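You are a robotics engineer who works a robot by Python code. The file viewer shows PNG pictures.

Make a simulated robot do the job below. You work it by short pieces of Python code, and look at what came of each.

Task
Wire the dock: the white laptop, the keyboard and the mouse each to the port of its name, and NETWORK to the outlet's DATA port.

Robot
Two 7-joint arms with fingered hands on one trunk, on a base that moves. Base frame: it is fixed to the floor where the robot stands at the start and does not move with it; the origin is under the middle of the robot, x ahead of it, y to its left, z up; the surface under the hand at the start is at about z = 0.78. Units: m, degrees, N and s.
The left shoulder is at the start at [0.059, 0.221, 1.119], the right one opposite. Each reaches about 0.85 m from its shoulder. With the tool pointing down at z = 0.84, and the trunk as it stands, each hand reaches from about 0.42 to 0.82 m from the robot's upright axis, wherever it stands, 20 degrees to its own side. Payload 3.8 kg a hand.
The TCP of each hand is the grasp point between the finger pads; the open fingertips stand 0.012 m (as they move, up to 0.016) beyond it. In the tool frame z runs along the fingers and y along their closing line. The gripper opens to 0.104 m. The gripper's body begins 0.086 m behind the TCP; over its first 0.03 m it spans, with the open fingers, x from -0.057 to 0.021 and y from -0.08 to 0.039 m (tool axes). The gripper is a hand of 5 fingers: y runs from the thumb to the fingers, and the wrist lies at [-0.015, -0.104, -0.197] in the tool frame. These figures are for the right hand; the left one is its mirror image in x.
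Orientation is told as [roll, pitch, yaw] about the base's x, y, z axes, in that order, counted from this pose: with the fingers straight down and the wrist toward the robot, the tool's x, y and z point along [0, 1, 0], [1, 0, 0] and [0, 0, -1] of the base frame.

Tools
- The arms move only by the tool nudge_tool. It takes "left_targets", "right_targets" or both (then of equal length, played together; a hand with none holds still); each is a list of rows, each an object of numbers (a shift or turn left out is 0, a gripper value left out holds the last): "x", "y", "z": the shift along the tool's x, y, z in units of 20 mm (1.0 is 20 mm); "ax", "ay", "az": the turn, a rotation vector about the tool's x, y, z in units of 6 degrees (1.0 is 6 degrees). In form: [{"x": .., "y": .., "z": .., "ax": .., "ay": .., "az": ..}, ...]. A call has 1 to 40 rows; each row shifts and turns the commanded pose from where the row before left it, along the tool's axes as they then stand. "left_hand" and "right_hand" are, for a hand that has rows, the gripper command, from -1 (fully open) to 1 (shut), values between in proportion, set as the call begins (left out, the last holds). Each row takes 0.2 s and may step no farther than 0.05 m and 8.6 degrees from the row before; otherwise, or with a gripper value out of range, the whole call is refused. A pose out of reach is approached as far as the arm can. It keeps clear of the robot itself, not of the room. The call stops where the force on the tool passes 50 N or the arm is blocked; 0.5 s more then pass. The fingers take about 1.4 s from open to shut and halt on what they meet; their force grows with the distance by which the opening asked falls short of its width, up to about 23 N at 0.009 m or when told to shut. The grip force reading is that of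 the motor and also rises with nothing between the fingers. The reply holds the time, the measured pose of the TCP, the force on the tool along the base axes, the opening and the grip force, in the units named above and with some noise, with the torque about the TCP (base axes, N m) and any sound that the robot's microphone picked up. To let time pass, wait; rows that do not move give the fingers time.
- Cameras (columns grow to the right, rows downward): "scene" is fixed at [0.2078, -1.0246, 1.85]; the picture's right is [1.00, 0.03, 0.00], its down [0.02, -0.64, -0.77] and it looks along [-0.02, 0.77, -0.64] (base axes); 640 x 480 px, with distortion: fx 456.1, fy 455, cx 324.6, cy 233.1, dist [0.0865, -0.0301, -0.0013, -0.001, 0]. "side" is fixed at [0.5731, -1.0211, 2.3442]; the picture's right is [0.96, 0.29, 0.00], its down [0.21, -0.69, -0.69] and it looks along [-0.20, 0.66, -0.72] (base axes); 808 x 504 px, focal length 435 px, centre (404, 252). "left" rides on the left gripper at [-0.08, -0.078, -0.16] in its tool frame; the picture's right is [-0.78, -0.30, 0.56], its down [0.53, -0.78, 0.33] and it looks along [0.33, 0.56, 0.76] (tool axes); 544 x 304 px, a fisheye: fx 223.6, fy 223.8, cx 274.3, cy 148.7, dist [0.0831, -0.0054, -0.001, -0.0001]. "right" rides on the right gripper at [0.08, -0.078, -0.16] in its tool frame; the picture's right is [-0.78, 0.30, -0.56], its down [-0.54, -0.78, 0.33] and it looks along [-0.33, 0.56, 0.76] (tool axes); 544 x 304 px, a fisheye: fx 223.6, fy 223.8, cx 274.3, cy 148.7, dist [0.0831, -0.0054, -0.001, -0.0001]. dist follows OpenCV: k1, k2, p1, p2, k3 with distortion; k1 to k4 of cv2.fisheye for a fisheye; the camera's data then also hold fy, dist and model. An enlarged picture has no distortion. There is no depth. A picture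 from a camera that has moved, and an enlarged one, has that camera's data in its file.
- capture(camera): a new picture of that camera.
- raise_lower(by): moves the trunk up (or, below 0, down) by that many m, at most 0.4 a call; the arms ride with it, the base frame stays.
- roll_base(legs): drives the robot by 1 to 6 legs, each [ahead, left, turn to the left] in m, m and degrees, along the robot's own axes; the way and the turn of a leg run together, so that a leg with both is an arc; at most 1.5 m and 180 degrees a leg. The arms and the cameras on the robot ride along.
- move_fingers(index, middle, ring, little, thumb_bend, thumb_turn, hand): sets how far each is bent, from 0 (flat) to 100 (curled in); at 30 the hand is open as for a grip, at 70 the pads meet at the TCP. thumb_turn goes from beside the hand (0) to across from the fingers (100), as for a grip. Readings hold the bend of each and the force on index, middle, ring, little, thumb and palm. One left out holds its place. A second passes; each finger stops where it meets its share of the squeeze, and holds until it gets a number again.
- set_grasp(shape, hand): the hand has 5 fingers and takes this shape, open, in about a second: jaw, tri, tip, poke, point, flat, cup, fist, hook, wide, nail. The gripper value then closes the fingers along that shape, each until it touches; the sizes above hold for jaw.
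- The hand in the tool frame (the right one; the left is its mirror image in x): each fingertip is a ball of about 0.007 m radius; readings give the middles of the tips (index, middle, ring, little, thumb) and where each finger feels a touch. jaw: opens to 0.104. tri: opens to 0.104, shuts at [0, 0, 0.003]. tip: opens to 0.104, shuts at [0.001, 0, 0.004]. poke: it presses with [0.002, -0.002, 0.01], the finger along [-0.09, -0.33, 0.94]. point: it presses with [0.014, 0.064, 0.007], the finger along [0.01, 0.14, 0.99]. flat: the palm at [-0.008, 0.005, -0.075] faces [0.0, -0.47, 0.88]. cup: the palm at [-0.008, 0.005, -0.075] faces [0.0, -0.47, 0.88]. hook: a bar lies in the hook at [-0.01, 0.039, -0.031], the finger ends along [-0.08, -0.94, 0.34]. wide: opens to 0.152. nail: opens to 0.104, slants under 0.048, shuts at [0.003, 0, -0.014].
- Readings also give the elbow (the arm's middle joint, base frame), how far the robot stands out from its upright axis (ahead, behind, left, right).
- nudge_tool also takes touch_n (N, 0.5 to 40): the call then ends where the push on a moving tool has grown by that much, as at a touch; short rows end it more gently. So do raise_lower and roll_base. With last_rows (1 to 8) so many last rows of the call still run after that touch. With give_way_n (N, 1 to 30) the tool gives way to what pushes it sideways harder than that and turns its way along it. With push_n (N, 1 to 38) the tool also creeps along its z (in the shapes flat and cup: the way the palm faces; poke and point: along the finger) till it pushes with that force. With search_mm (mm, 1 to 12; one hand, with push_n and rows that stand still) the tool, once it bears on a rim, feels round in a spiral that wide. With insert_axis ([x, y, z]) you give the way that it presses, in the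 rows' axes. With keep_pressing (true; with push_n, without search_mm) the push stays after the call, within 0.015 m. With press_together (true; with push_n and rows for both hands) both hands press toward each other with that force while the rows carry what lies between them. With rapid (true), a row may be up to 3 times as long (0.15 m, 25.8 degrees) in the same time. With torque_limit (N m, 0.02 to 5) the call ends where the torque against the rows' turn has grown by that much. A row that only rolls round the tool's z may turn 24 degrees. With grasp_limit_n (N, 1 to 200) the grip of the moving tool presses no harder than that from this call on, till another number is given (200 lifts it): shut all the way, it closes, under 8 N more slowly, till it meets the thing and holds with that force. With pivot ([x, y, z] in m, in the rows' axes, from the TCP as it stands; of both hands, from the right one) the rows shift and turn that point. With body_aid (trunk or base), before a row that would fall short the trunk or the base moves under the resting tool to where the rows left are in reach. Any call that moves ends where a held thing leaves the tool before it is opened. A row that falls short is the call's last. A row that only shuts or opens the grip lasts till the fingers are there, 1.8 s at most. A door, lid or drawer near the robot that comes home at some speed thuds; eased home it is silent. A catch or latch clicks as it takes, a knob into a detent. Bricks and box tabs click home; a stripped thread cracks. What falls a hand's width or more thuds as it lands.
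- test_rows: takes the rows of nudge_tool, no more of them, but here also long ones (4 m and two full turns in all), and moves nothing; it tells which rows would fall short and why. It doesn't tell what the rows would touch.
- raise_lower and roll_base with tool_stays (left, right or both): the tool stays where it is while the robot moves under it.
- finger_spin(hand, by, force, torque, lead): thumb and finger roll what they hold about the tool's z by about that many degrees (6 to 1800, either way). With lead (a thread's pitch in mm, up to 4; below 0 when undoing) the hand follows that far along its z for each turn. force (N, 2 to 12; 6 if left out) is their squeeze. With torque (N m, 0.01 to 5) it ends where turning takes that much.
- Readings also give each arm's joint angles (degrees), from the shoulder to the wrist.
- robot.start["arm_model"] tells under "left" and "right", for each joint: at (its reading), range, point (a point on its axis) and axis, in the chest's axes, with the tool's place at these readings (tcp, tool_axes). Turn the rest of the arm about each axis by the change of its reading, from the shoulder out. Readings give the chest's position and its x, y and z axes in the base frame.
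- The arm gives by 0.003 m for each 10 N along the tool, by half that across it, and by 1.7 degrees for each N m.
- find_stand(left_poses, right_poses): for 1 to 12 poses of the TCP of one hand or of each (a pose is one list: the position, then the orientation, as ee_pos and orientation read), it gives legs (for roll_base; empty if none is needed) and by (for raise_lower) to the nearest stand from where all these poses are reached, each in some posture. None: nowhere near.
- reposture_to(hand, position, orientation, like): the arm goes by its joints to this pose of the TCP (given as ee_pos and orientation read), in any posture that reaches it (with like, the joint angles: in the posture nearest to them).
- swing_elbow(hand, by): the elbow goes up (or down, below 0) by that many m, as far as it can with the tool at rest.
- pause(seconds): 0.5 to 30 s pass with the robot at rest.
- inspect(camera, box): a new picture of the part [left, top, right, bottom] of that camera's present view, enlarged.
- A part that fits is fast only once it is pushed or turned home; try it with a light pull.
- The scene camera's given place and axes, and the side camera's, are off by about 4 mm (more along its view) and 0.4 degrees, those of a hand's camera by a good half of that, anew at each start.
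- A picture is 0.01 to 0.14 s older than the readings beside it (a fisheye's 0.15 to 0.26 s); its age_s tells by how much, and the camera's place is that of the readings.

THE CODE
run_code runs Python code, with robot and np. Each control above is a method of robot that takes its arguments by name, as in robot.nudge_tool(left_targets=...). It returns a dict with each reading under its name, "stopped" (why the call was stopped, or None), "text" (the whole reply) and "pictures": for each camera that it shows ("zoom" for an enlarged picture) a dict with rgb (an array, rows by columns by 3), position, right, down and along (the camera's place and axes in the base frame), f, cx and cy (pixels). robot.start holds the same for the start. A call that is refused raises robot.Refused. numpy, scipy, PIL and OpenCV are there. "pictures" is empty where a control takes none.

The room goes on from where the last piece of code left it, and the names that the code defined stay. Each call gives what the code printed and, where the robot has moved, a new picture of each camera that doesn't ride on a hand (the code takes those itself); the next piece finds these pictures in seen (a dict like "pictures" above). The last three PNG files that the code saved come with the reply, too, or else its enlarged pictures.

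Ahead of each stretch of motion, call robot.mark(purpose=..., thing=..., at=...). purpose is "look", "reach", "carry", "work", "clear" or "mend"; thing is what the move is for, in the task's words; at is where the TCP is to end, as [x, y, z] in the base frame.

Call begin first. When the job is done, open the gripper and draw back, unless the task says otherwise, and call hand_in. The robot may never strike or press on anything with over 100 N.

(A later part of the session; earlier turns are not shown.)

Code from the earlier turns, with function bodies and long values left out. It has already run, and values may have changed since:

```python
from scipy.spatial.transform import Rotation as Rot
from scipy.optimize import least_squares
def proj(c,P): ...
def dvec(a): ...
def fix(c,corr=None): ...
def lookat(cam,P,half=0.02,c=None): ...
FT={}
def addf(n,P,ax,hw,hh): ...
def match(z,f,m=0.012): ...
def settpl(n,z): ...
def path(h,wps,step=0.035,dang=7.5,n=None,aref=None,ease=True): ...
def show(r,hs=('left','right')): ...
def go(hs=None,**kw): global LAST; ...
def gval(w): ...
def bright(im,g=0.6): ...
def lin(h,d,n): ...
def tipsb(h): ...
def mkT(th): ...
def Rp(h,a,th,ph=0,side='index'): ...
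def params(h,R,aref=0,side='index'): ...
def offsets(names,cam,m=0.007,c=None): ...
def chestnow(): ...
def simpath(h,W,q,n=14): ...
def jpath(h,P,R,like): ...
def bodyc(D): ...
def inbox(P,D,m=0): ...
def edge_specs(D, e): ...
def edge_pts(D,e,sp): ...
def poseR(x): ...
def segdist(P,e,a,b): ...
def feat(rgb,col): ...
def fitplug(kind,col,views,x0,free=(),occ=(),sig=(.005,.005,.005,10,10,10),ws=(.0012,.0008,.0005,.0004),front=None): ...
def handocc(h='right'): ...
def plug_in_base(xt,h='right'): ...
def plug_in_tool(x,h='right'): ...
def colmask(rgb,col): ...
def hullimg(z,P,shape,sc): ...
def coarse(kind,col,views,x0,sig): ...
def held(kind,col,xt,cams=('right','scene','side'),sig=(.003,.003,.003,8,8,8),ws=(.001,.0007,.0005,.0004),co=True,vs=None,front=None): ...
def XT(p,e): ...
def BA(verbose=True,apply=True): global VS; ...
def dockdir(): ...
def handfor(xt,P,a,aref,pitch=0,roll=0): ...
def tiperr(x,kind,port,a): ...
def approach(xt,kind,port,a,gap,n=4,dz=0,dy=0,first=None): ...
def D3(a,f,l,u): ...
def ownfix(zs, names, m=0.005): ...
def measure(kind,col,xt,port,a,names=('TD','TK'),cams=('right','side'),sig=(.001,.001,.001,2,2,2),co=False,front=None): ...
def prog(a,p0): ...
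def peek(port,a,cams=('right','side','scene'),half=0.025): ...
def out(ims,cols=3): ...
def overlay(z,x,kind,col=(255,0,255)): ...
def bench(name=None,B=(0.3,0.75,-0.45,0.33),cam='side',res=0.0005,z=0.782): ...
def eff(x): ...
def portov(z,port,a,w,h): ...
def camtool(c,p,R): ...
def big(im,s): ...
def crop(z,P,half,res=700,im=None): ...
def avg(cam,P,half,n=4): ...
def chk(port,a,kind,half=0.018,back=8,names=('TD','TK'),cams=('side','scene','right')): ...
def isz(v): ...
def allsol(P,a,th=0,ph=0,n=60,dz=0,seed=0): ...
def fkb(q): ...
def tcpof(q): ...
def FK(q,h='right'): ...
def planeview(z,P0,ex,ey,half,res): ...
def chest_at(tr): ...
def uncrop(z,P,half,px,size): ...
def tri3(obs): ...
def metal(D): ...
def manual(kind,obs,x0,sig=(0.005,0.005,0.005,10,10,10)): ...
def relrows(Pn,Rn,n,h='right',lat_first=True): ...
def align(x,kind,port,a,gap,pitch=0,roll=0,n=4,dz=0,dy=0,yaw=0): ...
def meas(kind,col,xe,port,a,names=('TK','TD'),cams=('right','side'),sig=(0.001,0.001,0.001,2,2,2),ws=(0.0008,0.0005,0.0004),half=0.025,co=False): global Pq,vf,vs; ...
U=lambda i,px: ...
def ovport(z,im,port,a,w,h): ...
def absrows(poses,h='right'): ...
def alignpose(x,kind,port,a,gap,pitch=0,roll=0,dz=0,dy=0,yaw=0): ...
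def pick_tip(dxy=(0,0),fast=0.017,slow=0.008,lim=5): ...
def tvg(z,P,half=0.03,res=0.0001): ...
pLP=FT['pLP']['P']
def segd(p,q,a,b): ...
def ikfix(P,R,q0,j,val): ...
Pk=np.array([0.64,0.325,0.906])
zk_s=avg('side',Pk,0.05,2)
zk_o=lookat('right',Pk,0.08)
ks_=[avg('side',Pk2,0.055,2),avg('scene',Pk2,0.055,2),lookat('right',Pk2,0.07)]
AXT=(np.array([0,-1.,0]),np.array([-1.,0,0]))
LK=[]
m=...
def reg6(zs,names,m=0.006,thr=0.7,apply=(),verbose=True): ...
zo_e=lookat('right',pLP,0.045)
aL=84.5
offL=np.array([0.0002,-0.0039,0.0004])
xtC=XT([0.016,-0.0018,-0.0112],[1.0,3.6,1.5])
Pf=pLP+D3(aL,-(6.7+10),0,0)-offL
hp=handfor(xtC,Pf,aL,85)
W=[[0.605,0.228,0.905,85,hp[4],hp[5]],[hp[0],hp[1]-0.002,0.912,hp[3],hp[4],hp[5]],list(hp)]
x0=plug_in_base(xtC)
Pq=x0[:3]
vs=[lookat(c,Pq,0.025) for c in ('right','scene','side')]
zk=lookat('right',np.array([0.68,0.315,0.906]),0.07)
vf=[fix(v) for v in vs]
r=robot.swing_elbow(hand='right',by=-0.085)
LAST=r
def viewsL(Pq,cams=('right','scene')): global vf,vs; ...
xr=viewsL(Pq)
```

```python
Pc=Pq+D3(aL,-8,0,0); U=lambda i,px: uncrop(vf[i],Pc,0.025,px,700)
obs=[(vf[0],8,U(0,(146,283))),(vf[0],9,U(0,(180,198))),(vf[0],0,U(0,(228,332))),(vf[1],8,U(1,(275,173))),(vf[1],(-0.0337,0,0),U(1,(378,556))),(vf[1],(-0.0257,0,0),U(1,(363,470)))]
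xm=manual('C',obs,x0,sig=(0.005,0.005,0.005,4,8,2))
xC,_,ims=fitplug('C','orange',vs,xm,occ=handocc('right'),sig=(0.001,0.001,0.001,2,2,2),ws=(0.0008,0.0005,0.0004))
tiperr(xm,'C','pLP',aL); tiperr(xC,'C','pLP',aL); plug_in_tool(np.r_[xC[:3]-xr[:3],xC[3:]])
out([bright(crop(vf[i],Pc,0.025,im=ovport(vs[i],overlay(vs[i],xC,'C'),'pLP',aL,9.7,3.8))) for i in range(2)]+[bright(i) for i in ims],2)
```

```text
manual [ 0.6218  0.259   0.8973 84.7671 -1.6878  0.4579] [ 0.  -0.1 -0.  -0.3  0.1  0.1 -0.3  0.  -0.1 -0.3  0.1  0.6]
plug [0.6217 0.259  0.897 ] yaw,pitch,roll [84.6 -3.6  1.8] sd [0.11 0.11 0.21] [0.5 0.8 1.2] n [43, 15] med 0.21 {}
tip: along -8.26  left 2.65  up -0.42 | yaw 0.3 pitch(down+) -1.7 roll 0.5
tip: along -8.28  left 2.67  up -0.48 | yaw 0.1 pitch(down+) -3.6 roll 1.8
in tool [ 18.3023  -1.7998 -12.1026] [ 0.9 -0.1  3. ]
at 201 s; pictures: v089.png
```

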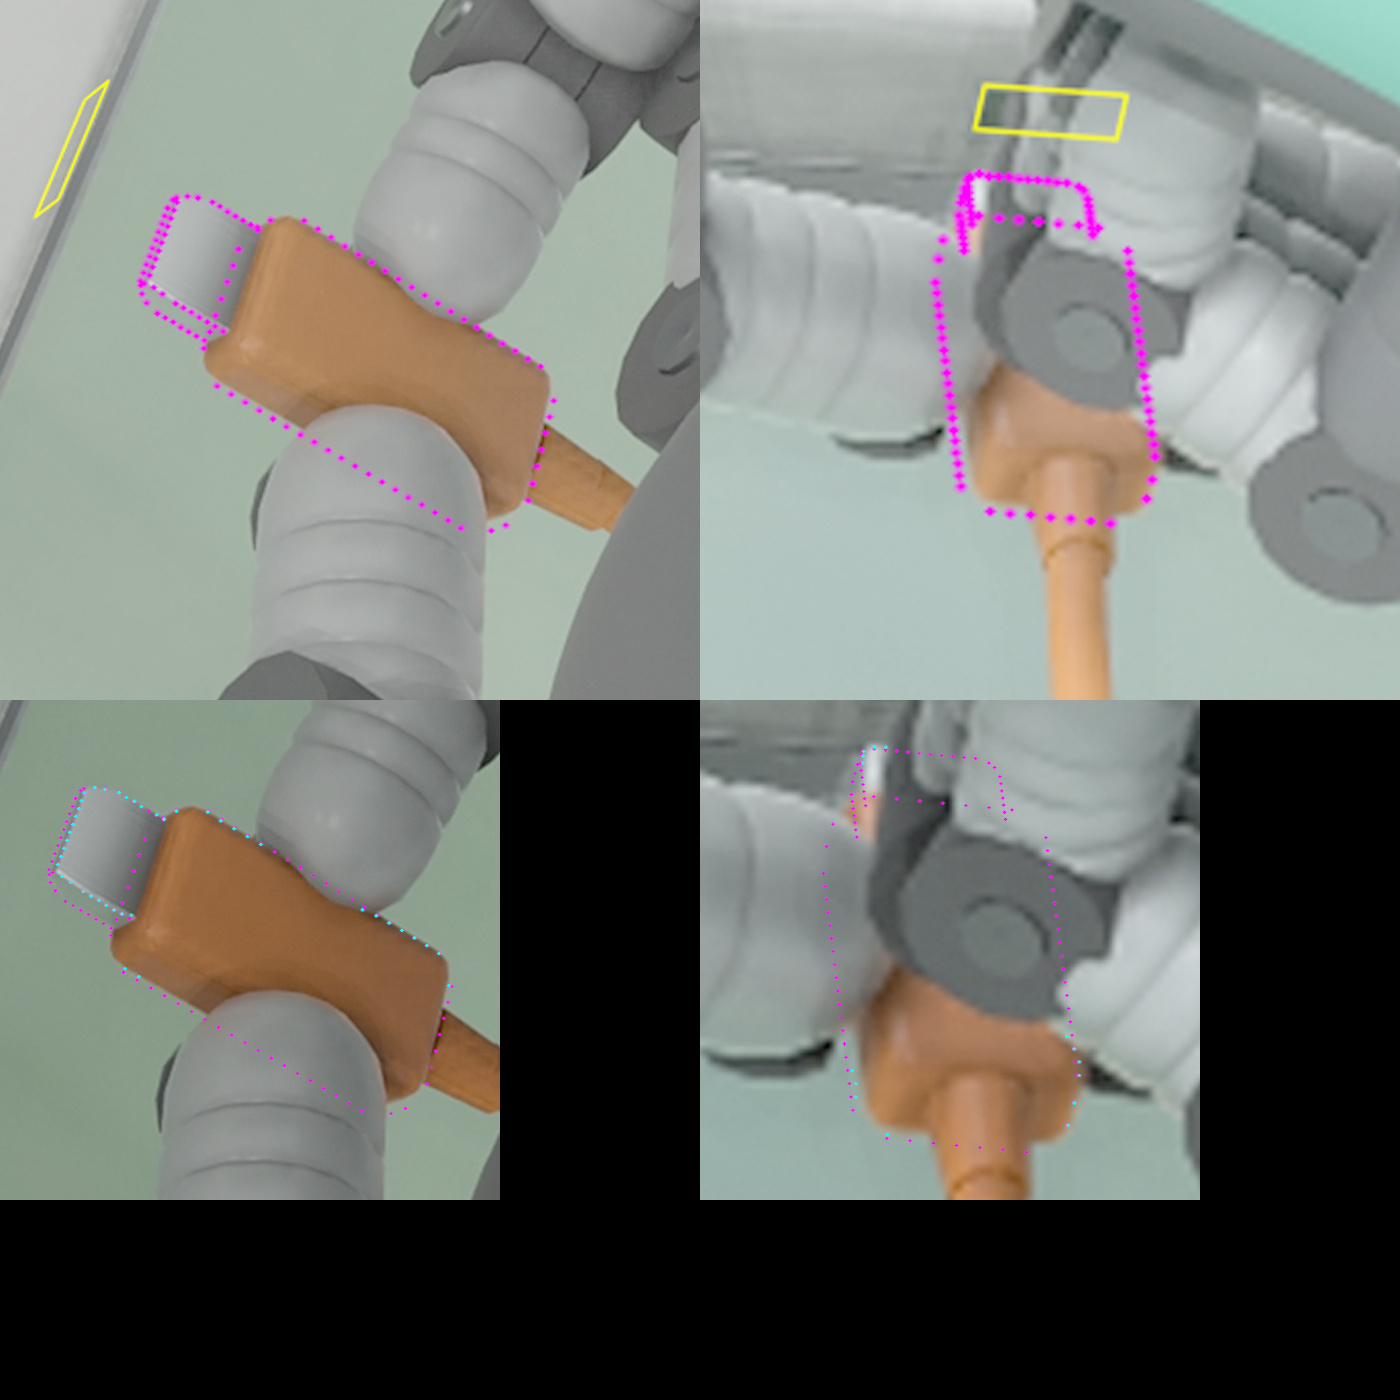

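```python
xa=(xm+xC)/2
robot.mark(purpose="work",thing="laptop lead's plug into the laptop's port",at=[0.6265,0.258,0.884])
rows,xe=align(xa,'C','pLP',aL,1.3,pitch=xa[4],roll=0,n=3)
r=go(right_targets=rows+[{},{},{}])
Pq=xe[:3]; xr=viewsL(Pq)
xC,_,ims=fitplug('C','orange',vs,xe,occ=handocc('right'),sig=(0.001,0.001,0.001,2,2,2),ws=(0.001,0.0006,0.0004))
tiperr(xC,'C','pLP',aL); Pc=Pq+D3(aL,-6,0,0)
out([bright(crop(vf[i],Pc,0.022,im=ovport(vs[i],overlay(vs[i],xC,'C'),'pLP',aL,9.7,3.8))) for i in range(2)]+[bright(crop(vf[i],Pc,0.022)) for i in range(2)],2)
```

```text
t 202.0 stopped: None
right [0.6274 0.2507 0.8836] [83.3  3.7 -2.3] F [0.2, -1.1, -0.6] T [-0.03, -0.05, 0.01] open 0.0073 grip 5.0 ff [5.5, 0.0, 0.1, 0.0, 4.6, 0.1]
   q [41.5, 67.0, -43.4, 116.9, 31.0, -89.8, 91.2] tips [0.0033, 0.0112, -0.014] [0.0028, -0.0126, -0.0152]
   left_mean force: [0.08, -0.22, -0.23]
   right_mean force: [0.26, 0.1, -0.2]
   right_touch: [[0.0032, 0.0052, -0.0125], -, -, -, [0.0021, -0.0067, -0.0153]]
   right joints allow a turn about the tool's z of: [90.0, -240.0]
   robot x, y, heading: [0.0223, 0.1704, 43.2]
   chest position: [0.026, 0.1728, 1.1714]
reg ['lk0', 'lk1', 'lk2', 'lk3', 'lk4', 'lk5', 'lk6', 'lk7'] shift [-0.26 -3.56  1.38] rot [0.3  0.03 0.19] res [ 0.05  0.12  0.12  0.06  0.05 -0.02 -0.51 -0.3   0.11  0.09 -0.3  -0.13  0.32  0.27 -0.17 -0.1 ]
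plug [0.626  0.2662 0.8978] yaw,pitch,roll [83.8 -3.2  1.1] sd [0.14 0.13 0.26] [0.4 0.7 1.3] n [42, 10] med 0.28 {}
tip: along -0.73  left -0.96  up 0.31 | yaw -0.7 pitch(down+) -3.2 roll 1.1
at 202 s; pictures: scene, side, v090.png
```

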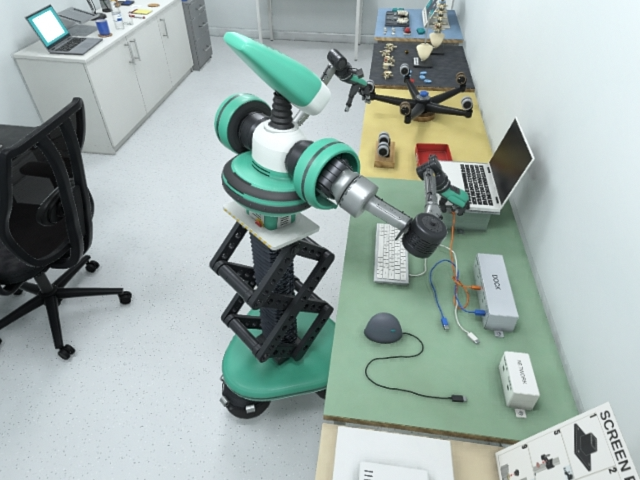

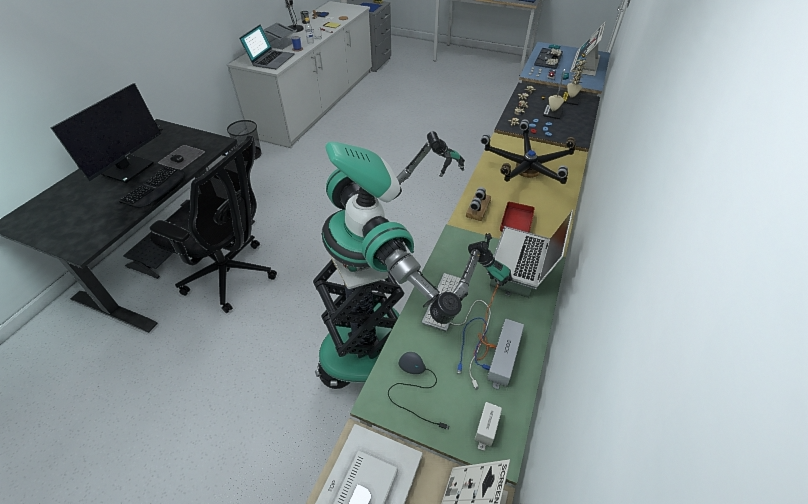

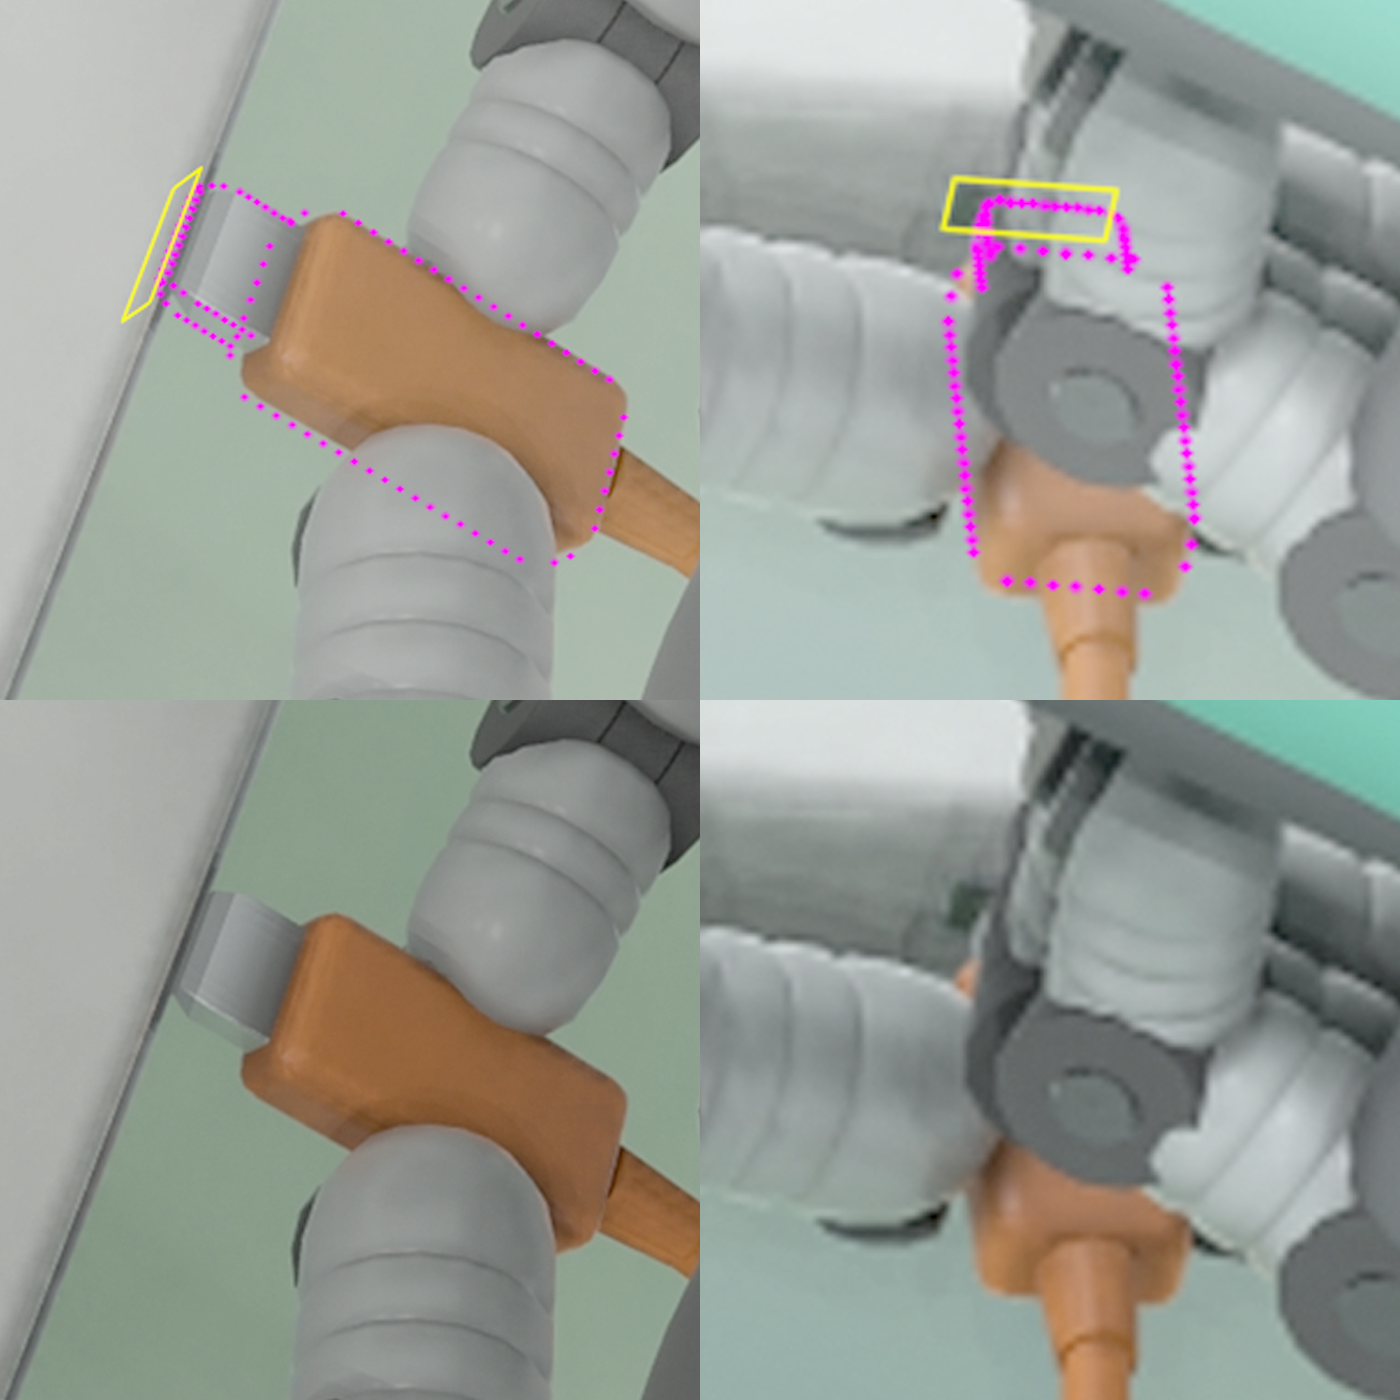

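```python
U=lambda i,px: uncrop(vf[i],Pc,0.022,px,700)
obs=[(vf[0],8,U(0,(175,285))),(vf[0],9,U(0,(213,193))),(vf[0],0,U(0,(268,340))),(vf[1],(-0.0337,0,0),U(1,(398,655))),(vf[1],(-0.0257,0,0),U(1,(382,558))),(vf[1],(-0.0004,0.0050,0.0028),U(1,(270,262)))]
xm2=manual('C',obs,xe,sig=(0.005,0.005,0.005,2,6,1.5))
tiperr(xm2,'C','pLP',aL)
out([bright(crop(vf[i],Pc,0.022,im=ovport(vs[i],overlay(vs[i],xm2,'C'),'pLP',aL,9.7,3.8))) for i in range(2)],2)
```

```text
manual [ 0.6259  0.2653  0.8975 83.6232 -2.7833 -0.3515] [-0.   0.2 -0.  -0.1 -0.1  0.5 -0.2 -0.2  0.2  0.5  0.7 -0.3]
tip: along -1.60  left -0.99  up -0.01 | yaw -0.9 pitch(down+) -2.8 roll -0.4
at 202 s; pictures: v091.png
```

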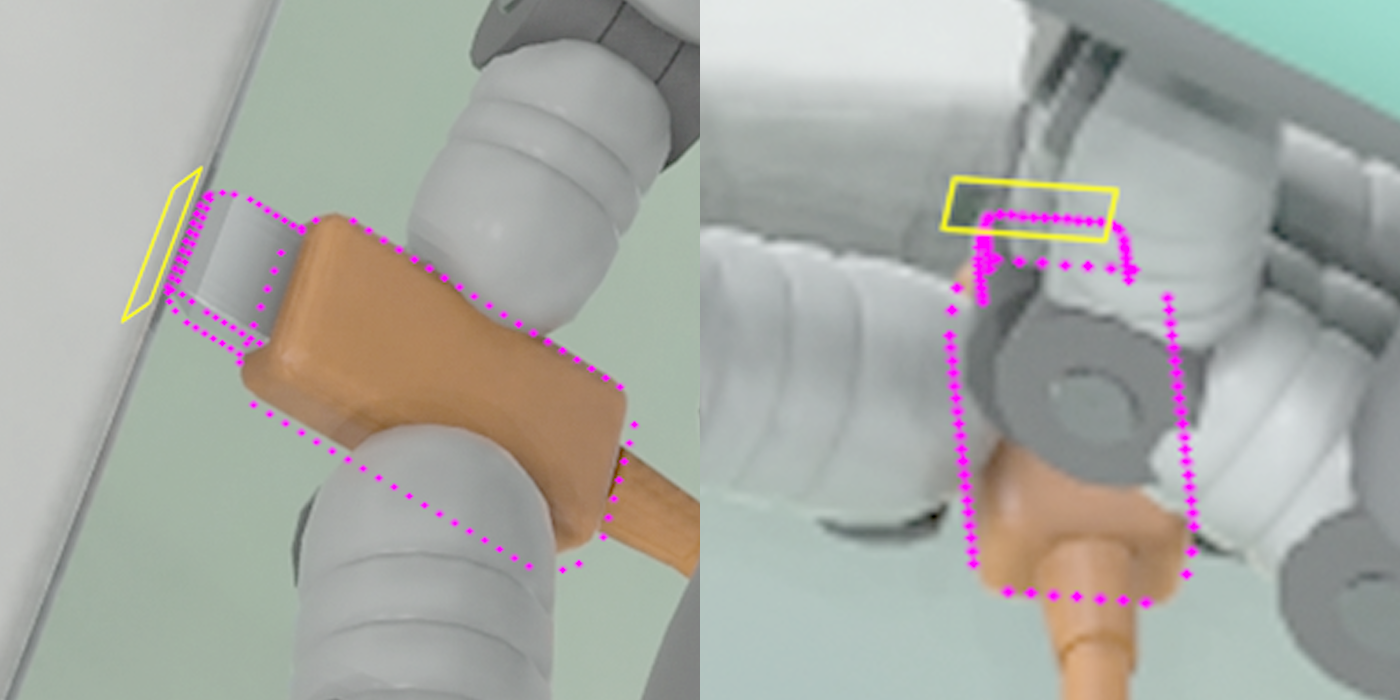

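```python
p0_=np.array(LAST['right_ee_pos'])
rows=lin('right',D3(aL,0,0.9,-0.1),1)+[{}]+lin('right',D3(aL,8,0,0.5),9)+[{}]
r=go(right_targets=rows,touch_n=4.5)
prog(aL,p0_)
xe=xm2.copy(); xe[:3]+=D3(aL,4.5,0.9,0.1); Pq=xe[:3]; xr=viewsL(Pq)
xC,_,ims=fitplug('C','orange',vs,xe,occ=handocc('right'),sig=(0.001,0.002,0.001,2,2,2),ws=(0.0015,0.001,0.0006,0.0004))
tiperr(xC,'C','pLP',aL); Pc=Pq+D3(aL,-8,0,0)
out([bright(crop(vf[i],Pc,0.022,im=ovport(vs[i],overlay(vs[i],xC,'C'),'pLP',aL,9.7,3.8))) for i in range(2)]+[bright(crop(vf[i],Pc,0.022)) for i in range(2)],2)
```

```text
t 204.8 stopped: stopped in row 11 (right hand): the force on the tool changed by as much as was asked; the commanded pose now lies on the row's line, as far along as the tool got
right [0.6265 0.2569 0.8834] [83.3  3.7 -2.3] F [-1.1, -2.2, -0.5] T [0.04, -0.01, -0.01] open 0.0073 grip 5.3 ff [4.9, 0.1, 0.0, 0.1, 4.9, 0.1]
   q [42.0, 65.8, -43.6, 116.3, 30.5, -90.4, 90.9] tips [0.0033, 0.0112, -0.014] [0.0028, -0.0126, -0.0152]
   right_touch: [[0.0033, 0.0053, -0.0134], -, -, -, [0.0027, -0.0075, -0.0146]]
   right joints allow a turn about the tool's z of: [90.0, -240.0]
   robot x, y, heading: [0.0223, 0.1705, 43.2]
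   chest position: [0.0259, 0.1725, 1.1714]
   stopped in row 11 (right hand): the force on the tool changed by as much as was asked; the commanded pose now lies on the row's line, as far along as the tool got
moved fwd 6.1 left 1.5 up -0.2
reg ['lk0', 'lk1', 'lk2', 'lk3', 'lk4', 'lk5', 'lk6', 'lk7'] shift [-1.82 -1.98 -0.6 ] rot [0.2  0.11 0.21] res [ 0.04  0.17  0.11  0.12 -0.03 -0.03 -0.59 -0.32  0.16  0.11 -0.62 -0.39  0.3   0.18 -0.04 -0.09]
plug [0.6254 0.2684 0.8976] yaw,pitch,roll [84.6 -2.1  0.1] sd [0.3  0.31 0.54] [0.8 1.4 1.5] n [22, 12] med 0.38 {}
tip: along 1.49  left -0.04  up -0.03 | yaw 0.1 pitch(down+) -2.1 roll 0.1
at 205 s; pictures: scene, side, v092.png
```

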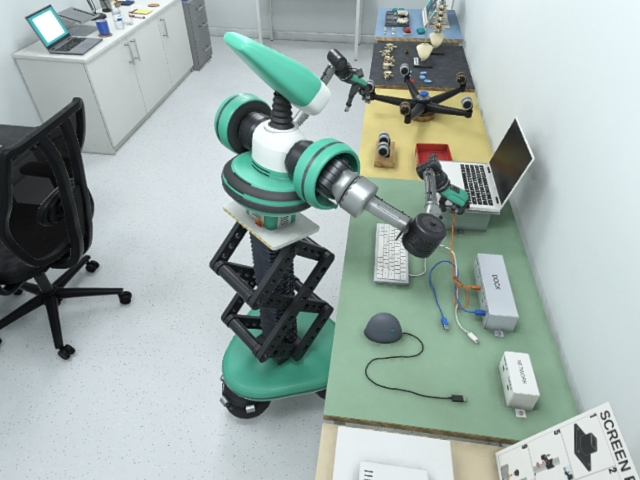

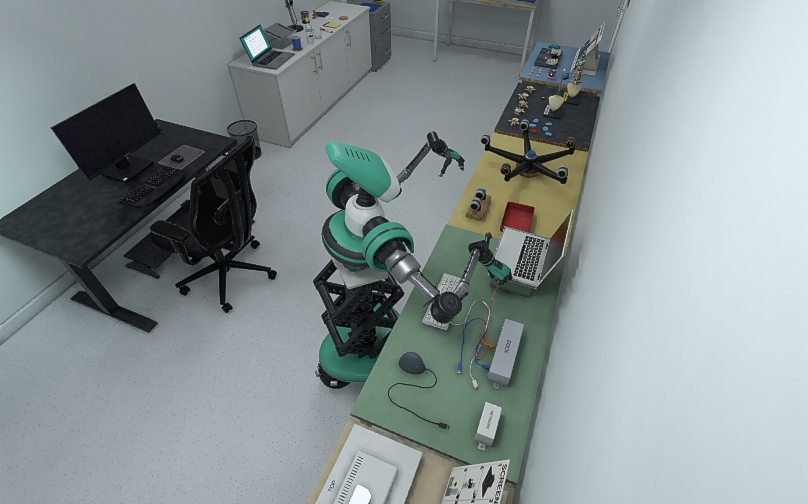

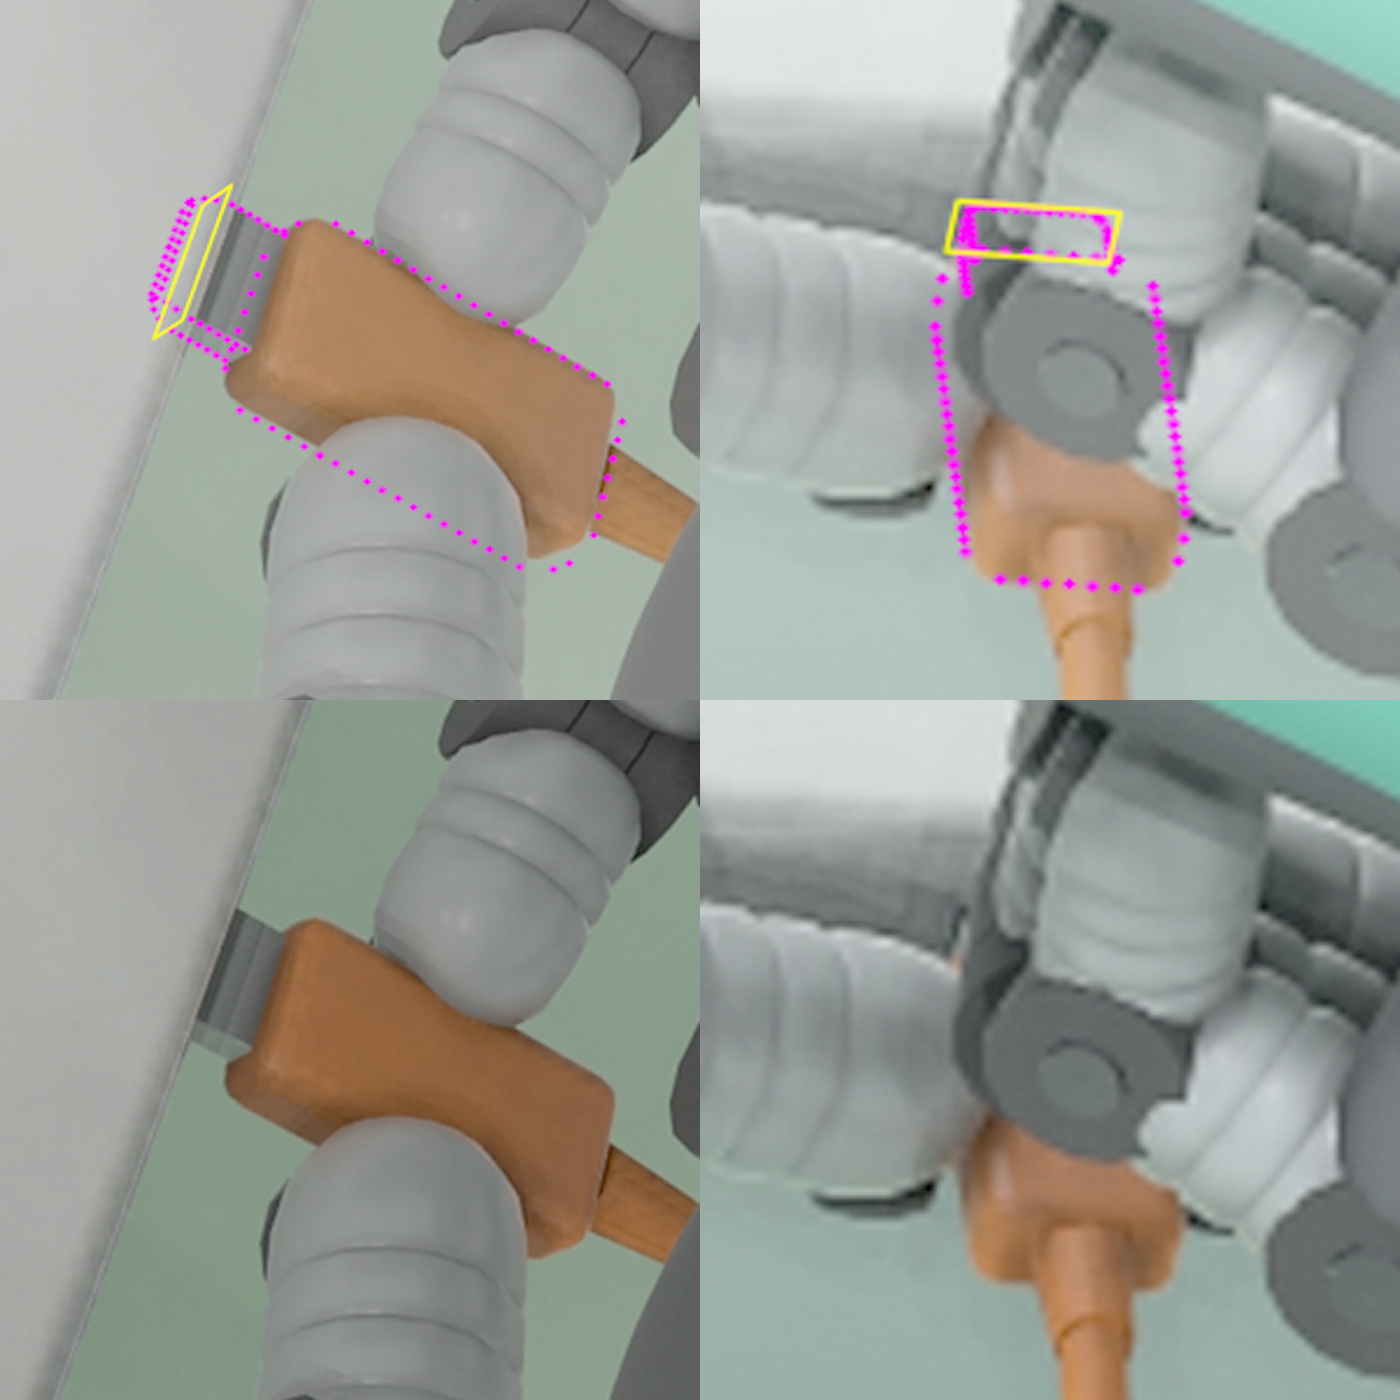

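```python
r=go(right_targets=[{}],right_hand=1,grasp_limit_n=8.5)
r=go(right_targets=lin('right',D3(aL,7.5,0,0.2),7)+[{},{}],touch_n=7)
prog(aL,p0_)
xe=xC.copy(); xe[:3]+=D3(aL,2,0,0); Pq=xe[:3]; xr=viewsL(Pq)
xC,_,ims=fitplug('C','orange',vs,xe,occ=handocc('right'),sig=(0.001,0.002,0.001,2,2,2),ws=(0.0015,0.001,0.0006,0.0004))
tiperr(xC,'C','pLP',aL); Pc=Pq+D3(aL,-8,0,0)
out([bright(crop(vf[i],Pc,0.022,im=ovport(vs[i],overlay(vs[i],xC,'C'),'pLP',aL,9.7,3.8))) for i in range(2)]+[bright(crop(vf[i],Pc,0.022)) for i in range(2)],2)
```

```text
t 205.4 stopped: None
right [0.6265 0.2568 0.8833] [83.3  3.7 -2.3] F [-1.1, -2.2, 0.2] T [0.04, 0.02, 0.0] open 0.0075 grip 8.6 ff [6.9, 0.1, 0.0, 0.0, 7.2, 0.0]
   q [42.0, 65.8, -43.6, 116.3, 30.5, -90.4, 90.9] tips [0.0033, 0.0112, -0.014] [0.0028, -0.0126, -0.0152]
   left_mean force: [0.01, -0.07, -0.46]
   right_mean force: [-0.64, -2.81, -0.53]
   right_touch: [[0.0031, 0.0055, -0.0138], -, -, -, [0.0033, -0.0071, -0.0152]]
   right joints allow a turn about the tool's z of: [90.0, -240.0]
   robot x, y, heading: [0.0223, 0.1704, 43.2]
   chest position: [0.0259, 0.1725, 1.1714]
t 207.4 stopped: None
right [0.6291 0.263  0.8852] [83.2  3.7 -2.3] F [0.2, -6.6, -0.4] T [0.08, -0.03, 0.01] open 0.0071 grip 8.9 ff [6.5, 0.1, 0.0, 0.1, 6.8, 0.0]
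   q [42.9, 64.1, -43.9, 115.3, 29.9, -91.3, 90.4] tips [0.0033, 0.0112, -0.014] [0.0013, -0.012, -0.0158]
   left_mean force: [0.06, -0.22, 0.19]
   right_mean force: [-0.71, -6.26, 0.17]
   right_touch: [[0.0025, 0.0046, -0.0137], -, -, -, [0.0029, -0.0073, -0.0148]]
   right joints allow a turn about the tool's z of: [90.0, -240.0]
   robot x, y, heading: [0.0223, 0.1705, 43.2]
   chest position: [0.0248, 0.1727, 1.1711]
moved fwd 12.4 left -0.5 up 1.6
reg ['lk0', 'lk1', 'lk2', 'lk3', 'lk4', 'lk5', 'lk6', 'lk7'] shift [-1.68 -2.89 -0.46] rot [0.13 0.12 0.17] res [ 0.04  0.13  0.12  0.1  -0.03 -0.03 -0.57 -0.34  0.16  0.1  -0.37 -0.24  0.34  0.18 -0.06 -0.08]
plug [0.6257 0.2703 0.8978] yaw,pitch,roll [85.9  0.2  0.6] sd [0.21 0.26 0.35] [0.6 1.1 1.9] n [15, 21] med 0.31 {}
tip: along 3.33  left -0.03  up -0.08 | yaw 1.4 pitch(down+) 0.2 roll 0.6
at 207 s; pictures: scene, side, v093.png
```

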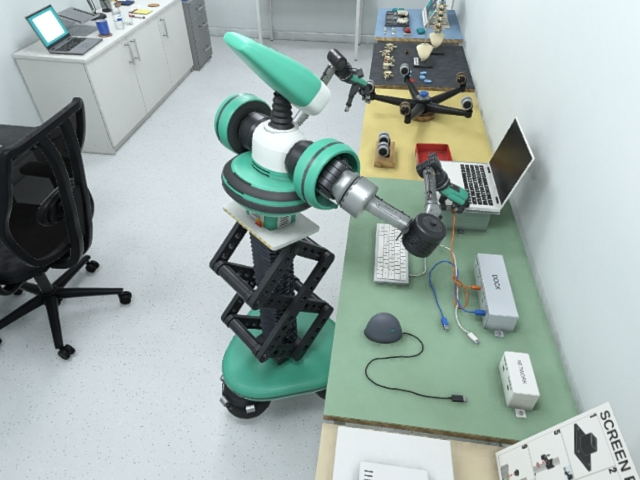

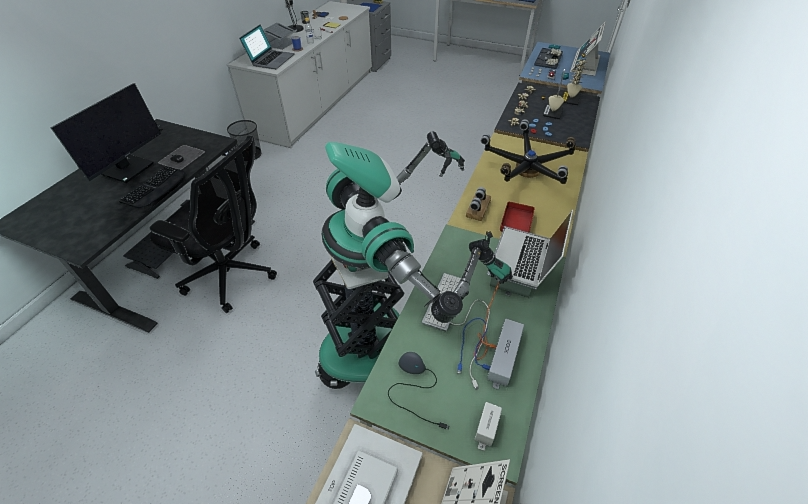

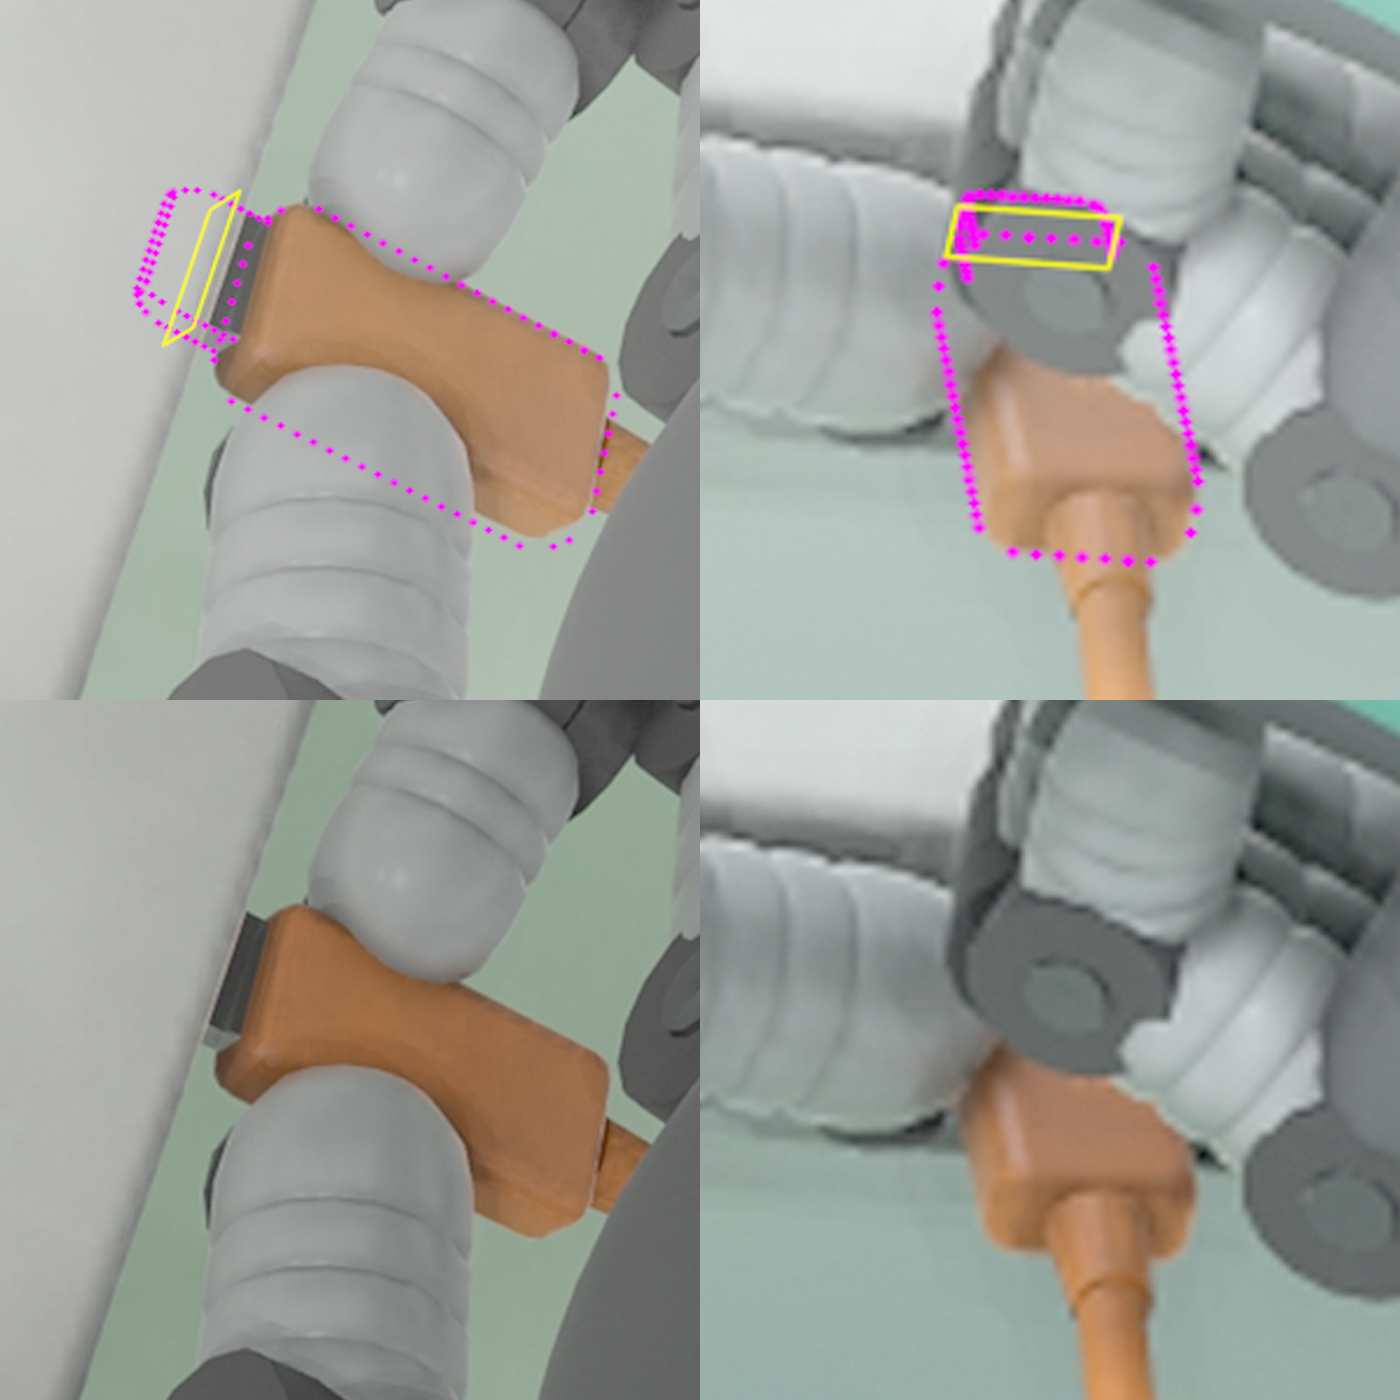

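```python
r=go(right_targets=lin('right',D3(aL,-5.5,0,0),2)+[{},{},{}])
fm=np.array(LAST['right_mean force'])@dvec(aL); print('pull',fm)
if fm>0.8:
    r=go(right_targets=[{}]+lin('right',D3(aL,-23,0.3,-2.2),4)+[{}],right_hand=gval(0.015),grasp_limit_n=5)
Pq=pLP+D3(aL,-18,0,0); xr=viewsL(Pq)
xe=np.r_[pLP+D3(aL,-3.3,0,0),aL,0,0]
xC,_,ims=fitplug('C','orange',vs,xe,occ=handocc('right'),sig=(0.001,0.002,0.001,2,2,2),ws=(0.0015,0.001,0.0006,0.0004))
tiperr(xC,'C','pLP',aL)
for t in tipsb('right'):
    d=t+xr[:3]-pLP; print('tip',np.round([d@dvec(aL)*1000,d@dvec(aL+90)*1000,d[2]*1000],1))
Pq=pLP+D3(aL,-25,0,0)
out([bright(crop(vf[i],Pq,0.03,im=overlay(vs[i],xC,'C'))) for i in range(2)],2)
```

```text
t 209.1 stopped: None
right [0.627  0.2591 0.8844] [83.5  3.7 -2.3] F [-0.5, 3.1, -0.7] T [-0.05, -0.01, 0.01] open 0.0067 grip 8.5 ff [7.5, 0.1, 0.0, 0.0, 7.8, 0.1]
   q [42.3, 65.2, -43.6, 116.1, 30.3, -90.8, 90.6] tips [0.0047, 0.0092, -0.0134] [0.0038, -0.0129, -0.0155]
   left_mean force: [-0.24, 0.22, 0.06]
   right_mean force: [-0.11, 1.19, -1.09]
   right_touch: [[0.0033, 0.0054, -0.0125], -, -, -, [0.0048, -0.0072, -0.0148]]
   right joints allow a turn about the tool's z of: [90.0, -240.0]
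   robot x, y, heading: [0.0223, 0.1705, 43.2]
   chest position: [0.0239, 0.1744, 1.1721]
pull 1.173978443279718
t 211.4 stopped: None
right [0.6243 0.2355 0.8834] [83.2  3.7 -2.3] F [-0.2, -0.7, -0.3] T [0.02, -0.02, -0.02] open 0.0149 grip 0.0 ff [0.0, 0.1, 0.0, 0.1, 0.1, 0.0]
   q [38.9, 70.9, -42.1, 119.2, 32.4, -87.8, 92.4] tips [0.0028, 0.0143, -0.0124] [0.0027, -0.0144, -0.0144]
   right joints allow a turn about the tool's z of: [90.0, -240.0]
   robot x, y, heading: [0.0223, 0.1705, 43.2]
   chest position: [0.0238, 0.1739, 1.1721]
reg ['lk0', 'lk1', 'lk2', 'lk3', 'lk4', 'lk5', 'lk6', 'lk7'] shift [ 0.36 -4.02 -0.46] rot [0.19 0.07 0.13] res [ 0.04  0.11  0.13  0.09 -0.02 -0.05 -0.52 -0.28  0.13  0.1  -0.43 -0.18  0.22  0.2  -0.05 -0.06]
plug [0.6256 0.2699 0.8965] yaw,pitch,roll [81.9 -2.2  2.5] sd [0.13 0.24 0.19] [0.8 1.4 1.4] n [49, 23] med 0.79 {}
tip: along 2.98  left -0.46  up -1.16 | yaw -2.6 pitch(down+) -2.2 roll 2.5
tip [-40.4 -16.7  -1.8]
tip [-40.  12.  -1.]
at 211 s; pictures: scene, side, v094.png
```

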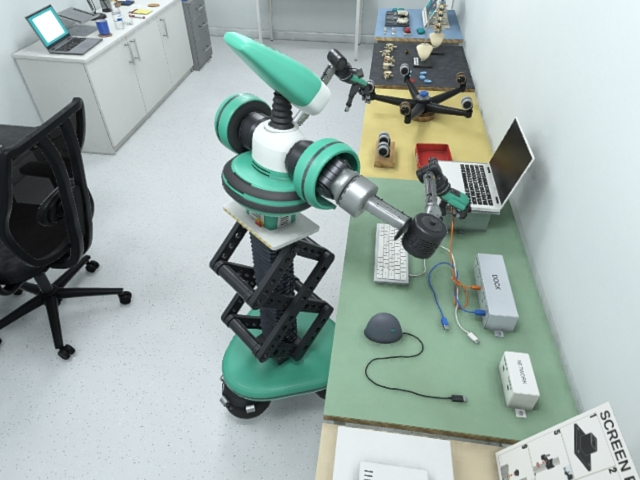

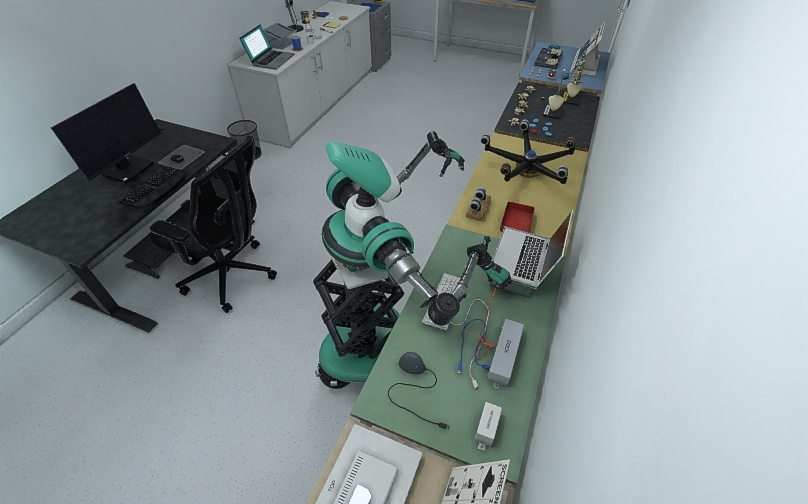

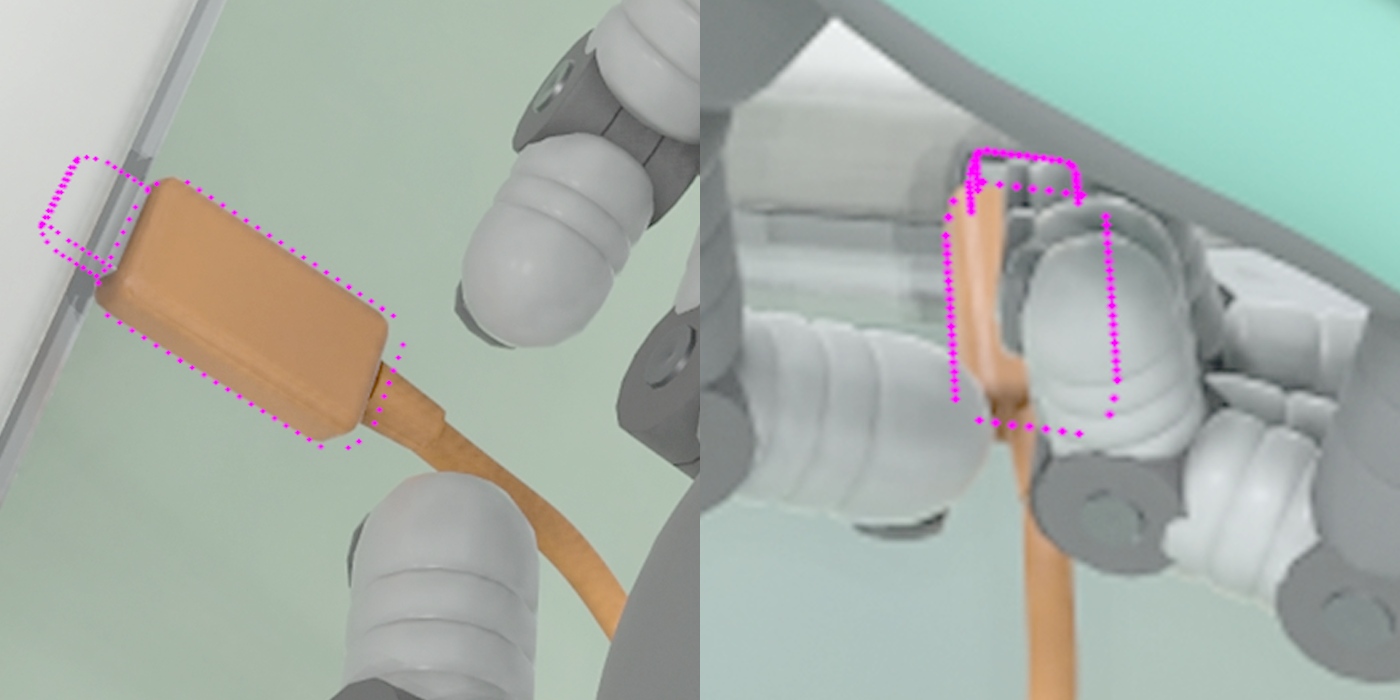

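```python
r=go(right_targets=lin('right',D3(aL,3,0,0.3),1)+[{}]*3,right_hand=1,grasp_limit_n=5)
p1_=np.array(LAST['right_ee_pos'])
r=go(right_targets=lin('right',D3(aL,16,0.5,1.0),10)+[{}],touch_n=17)
prog(aL,p1_)
Pq=pLP+D3(aL,-18,0,0); xr=viewsL(Pq); xh=np.r_[pLP,aL,0,0]
out([bright(crop(vf[i],Pq,0.028,im=overlay(vs[i],xh,'C'))) for i in range(2)],2)
```

```text
t 213.3 stopped: None
right [0.6246 0.238  0.8849] [83.2  3.7 -2.3] F [0.8, -2.0, 0.2] T [0.03, 0.02, -0.04] open 0.0001 grip 3.1 ff [3.8, 0.1, 0.0, 0.1, 2.4, 0.0]
   q [39.2, 70.1, -42.2, 118.9, 32.1, -88.4, 92.2] tips [0.0041, 0.0055, -0.0124] [0.0018, -0.0097, -0.0152]
   left_mean force: [0.04, -0.07, 0.02]
   right_mean force: [0.46, -0.58, -0.09]
   right_touch: [[0.0049, 0.0012, -0.0068], -, -, -, [0.0043, -0.0035, -0.0081]]
   right joints allow a turn about the tool's z of: [90.0, -240.0]
   robot x, y, heading: [0.0223, 0.1704, 43.2]
   chest position: [0.0243, 0.1725, 1.1729]
t 215.8 stopped: None
right [0.6264 0.2468 0.8829] [83.   3.3 -2.4] F [0.2, -16.2, -1.0] T [0.07, 0.02, -0.02] open 0.0001 grip 4.8 ff [19.8, 0.1, 0.0, 0.0, 0.0, 0.1]
   q [40.8, 66.8, -42.9, 116.9, 30.6, -90.3, 91.0] tips [0.0043, 0.0038, -0.0118] [0.0023, -0.0068, -0.0159]
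   right_touch: [[0.007, 0.0007, -0.0068], -, -, -, -]
   right joints allow a turn about the tool's z of: [90.0, -240.0]
   robot x, y, heading: [0.0224, 0.1703, 43.2]
   chest position: [0.0266, 0.1711, 1.1709]
moved fwd 8.9 left -0.9 up -2.0
reg ['lk3'] shift [-0.57 -3.61 -0.42] rot [-0.12  0.09 -0.19] res [0.01 0.01]
at 216 s; pictures: scene, side, v095.png
```

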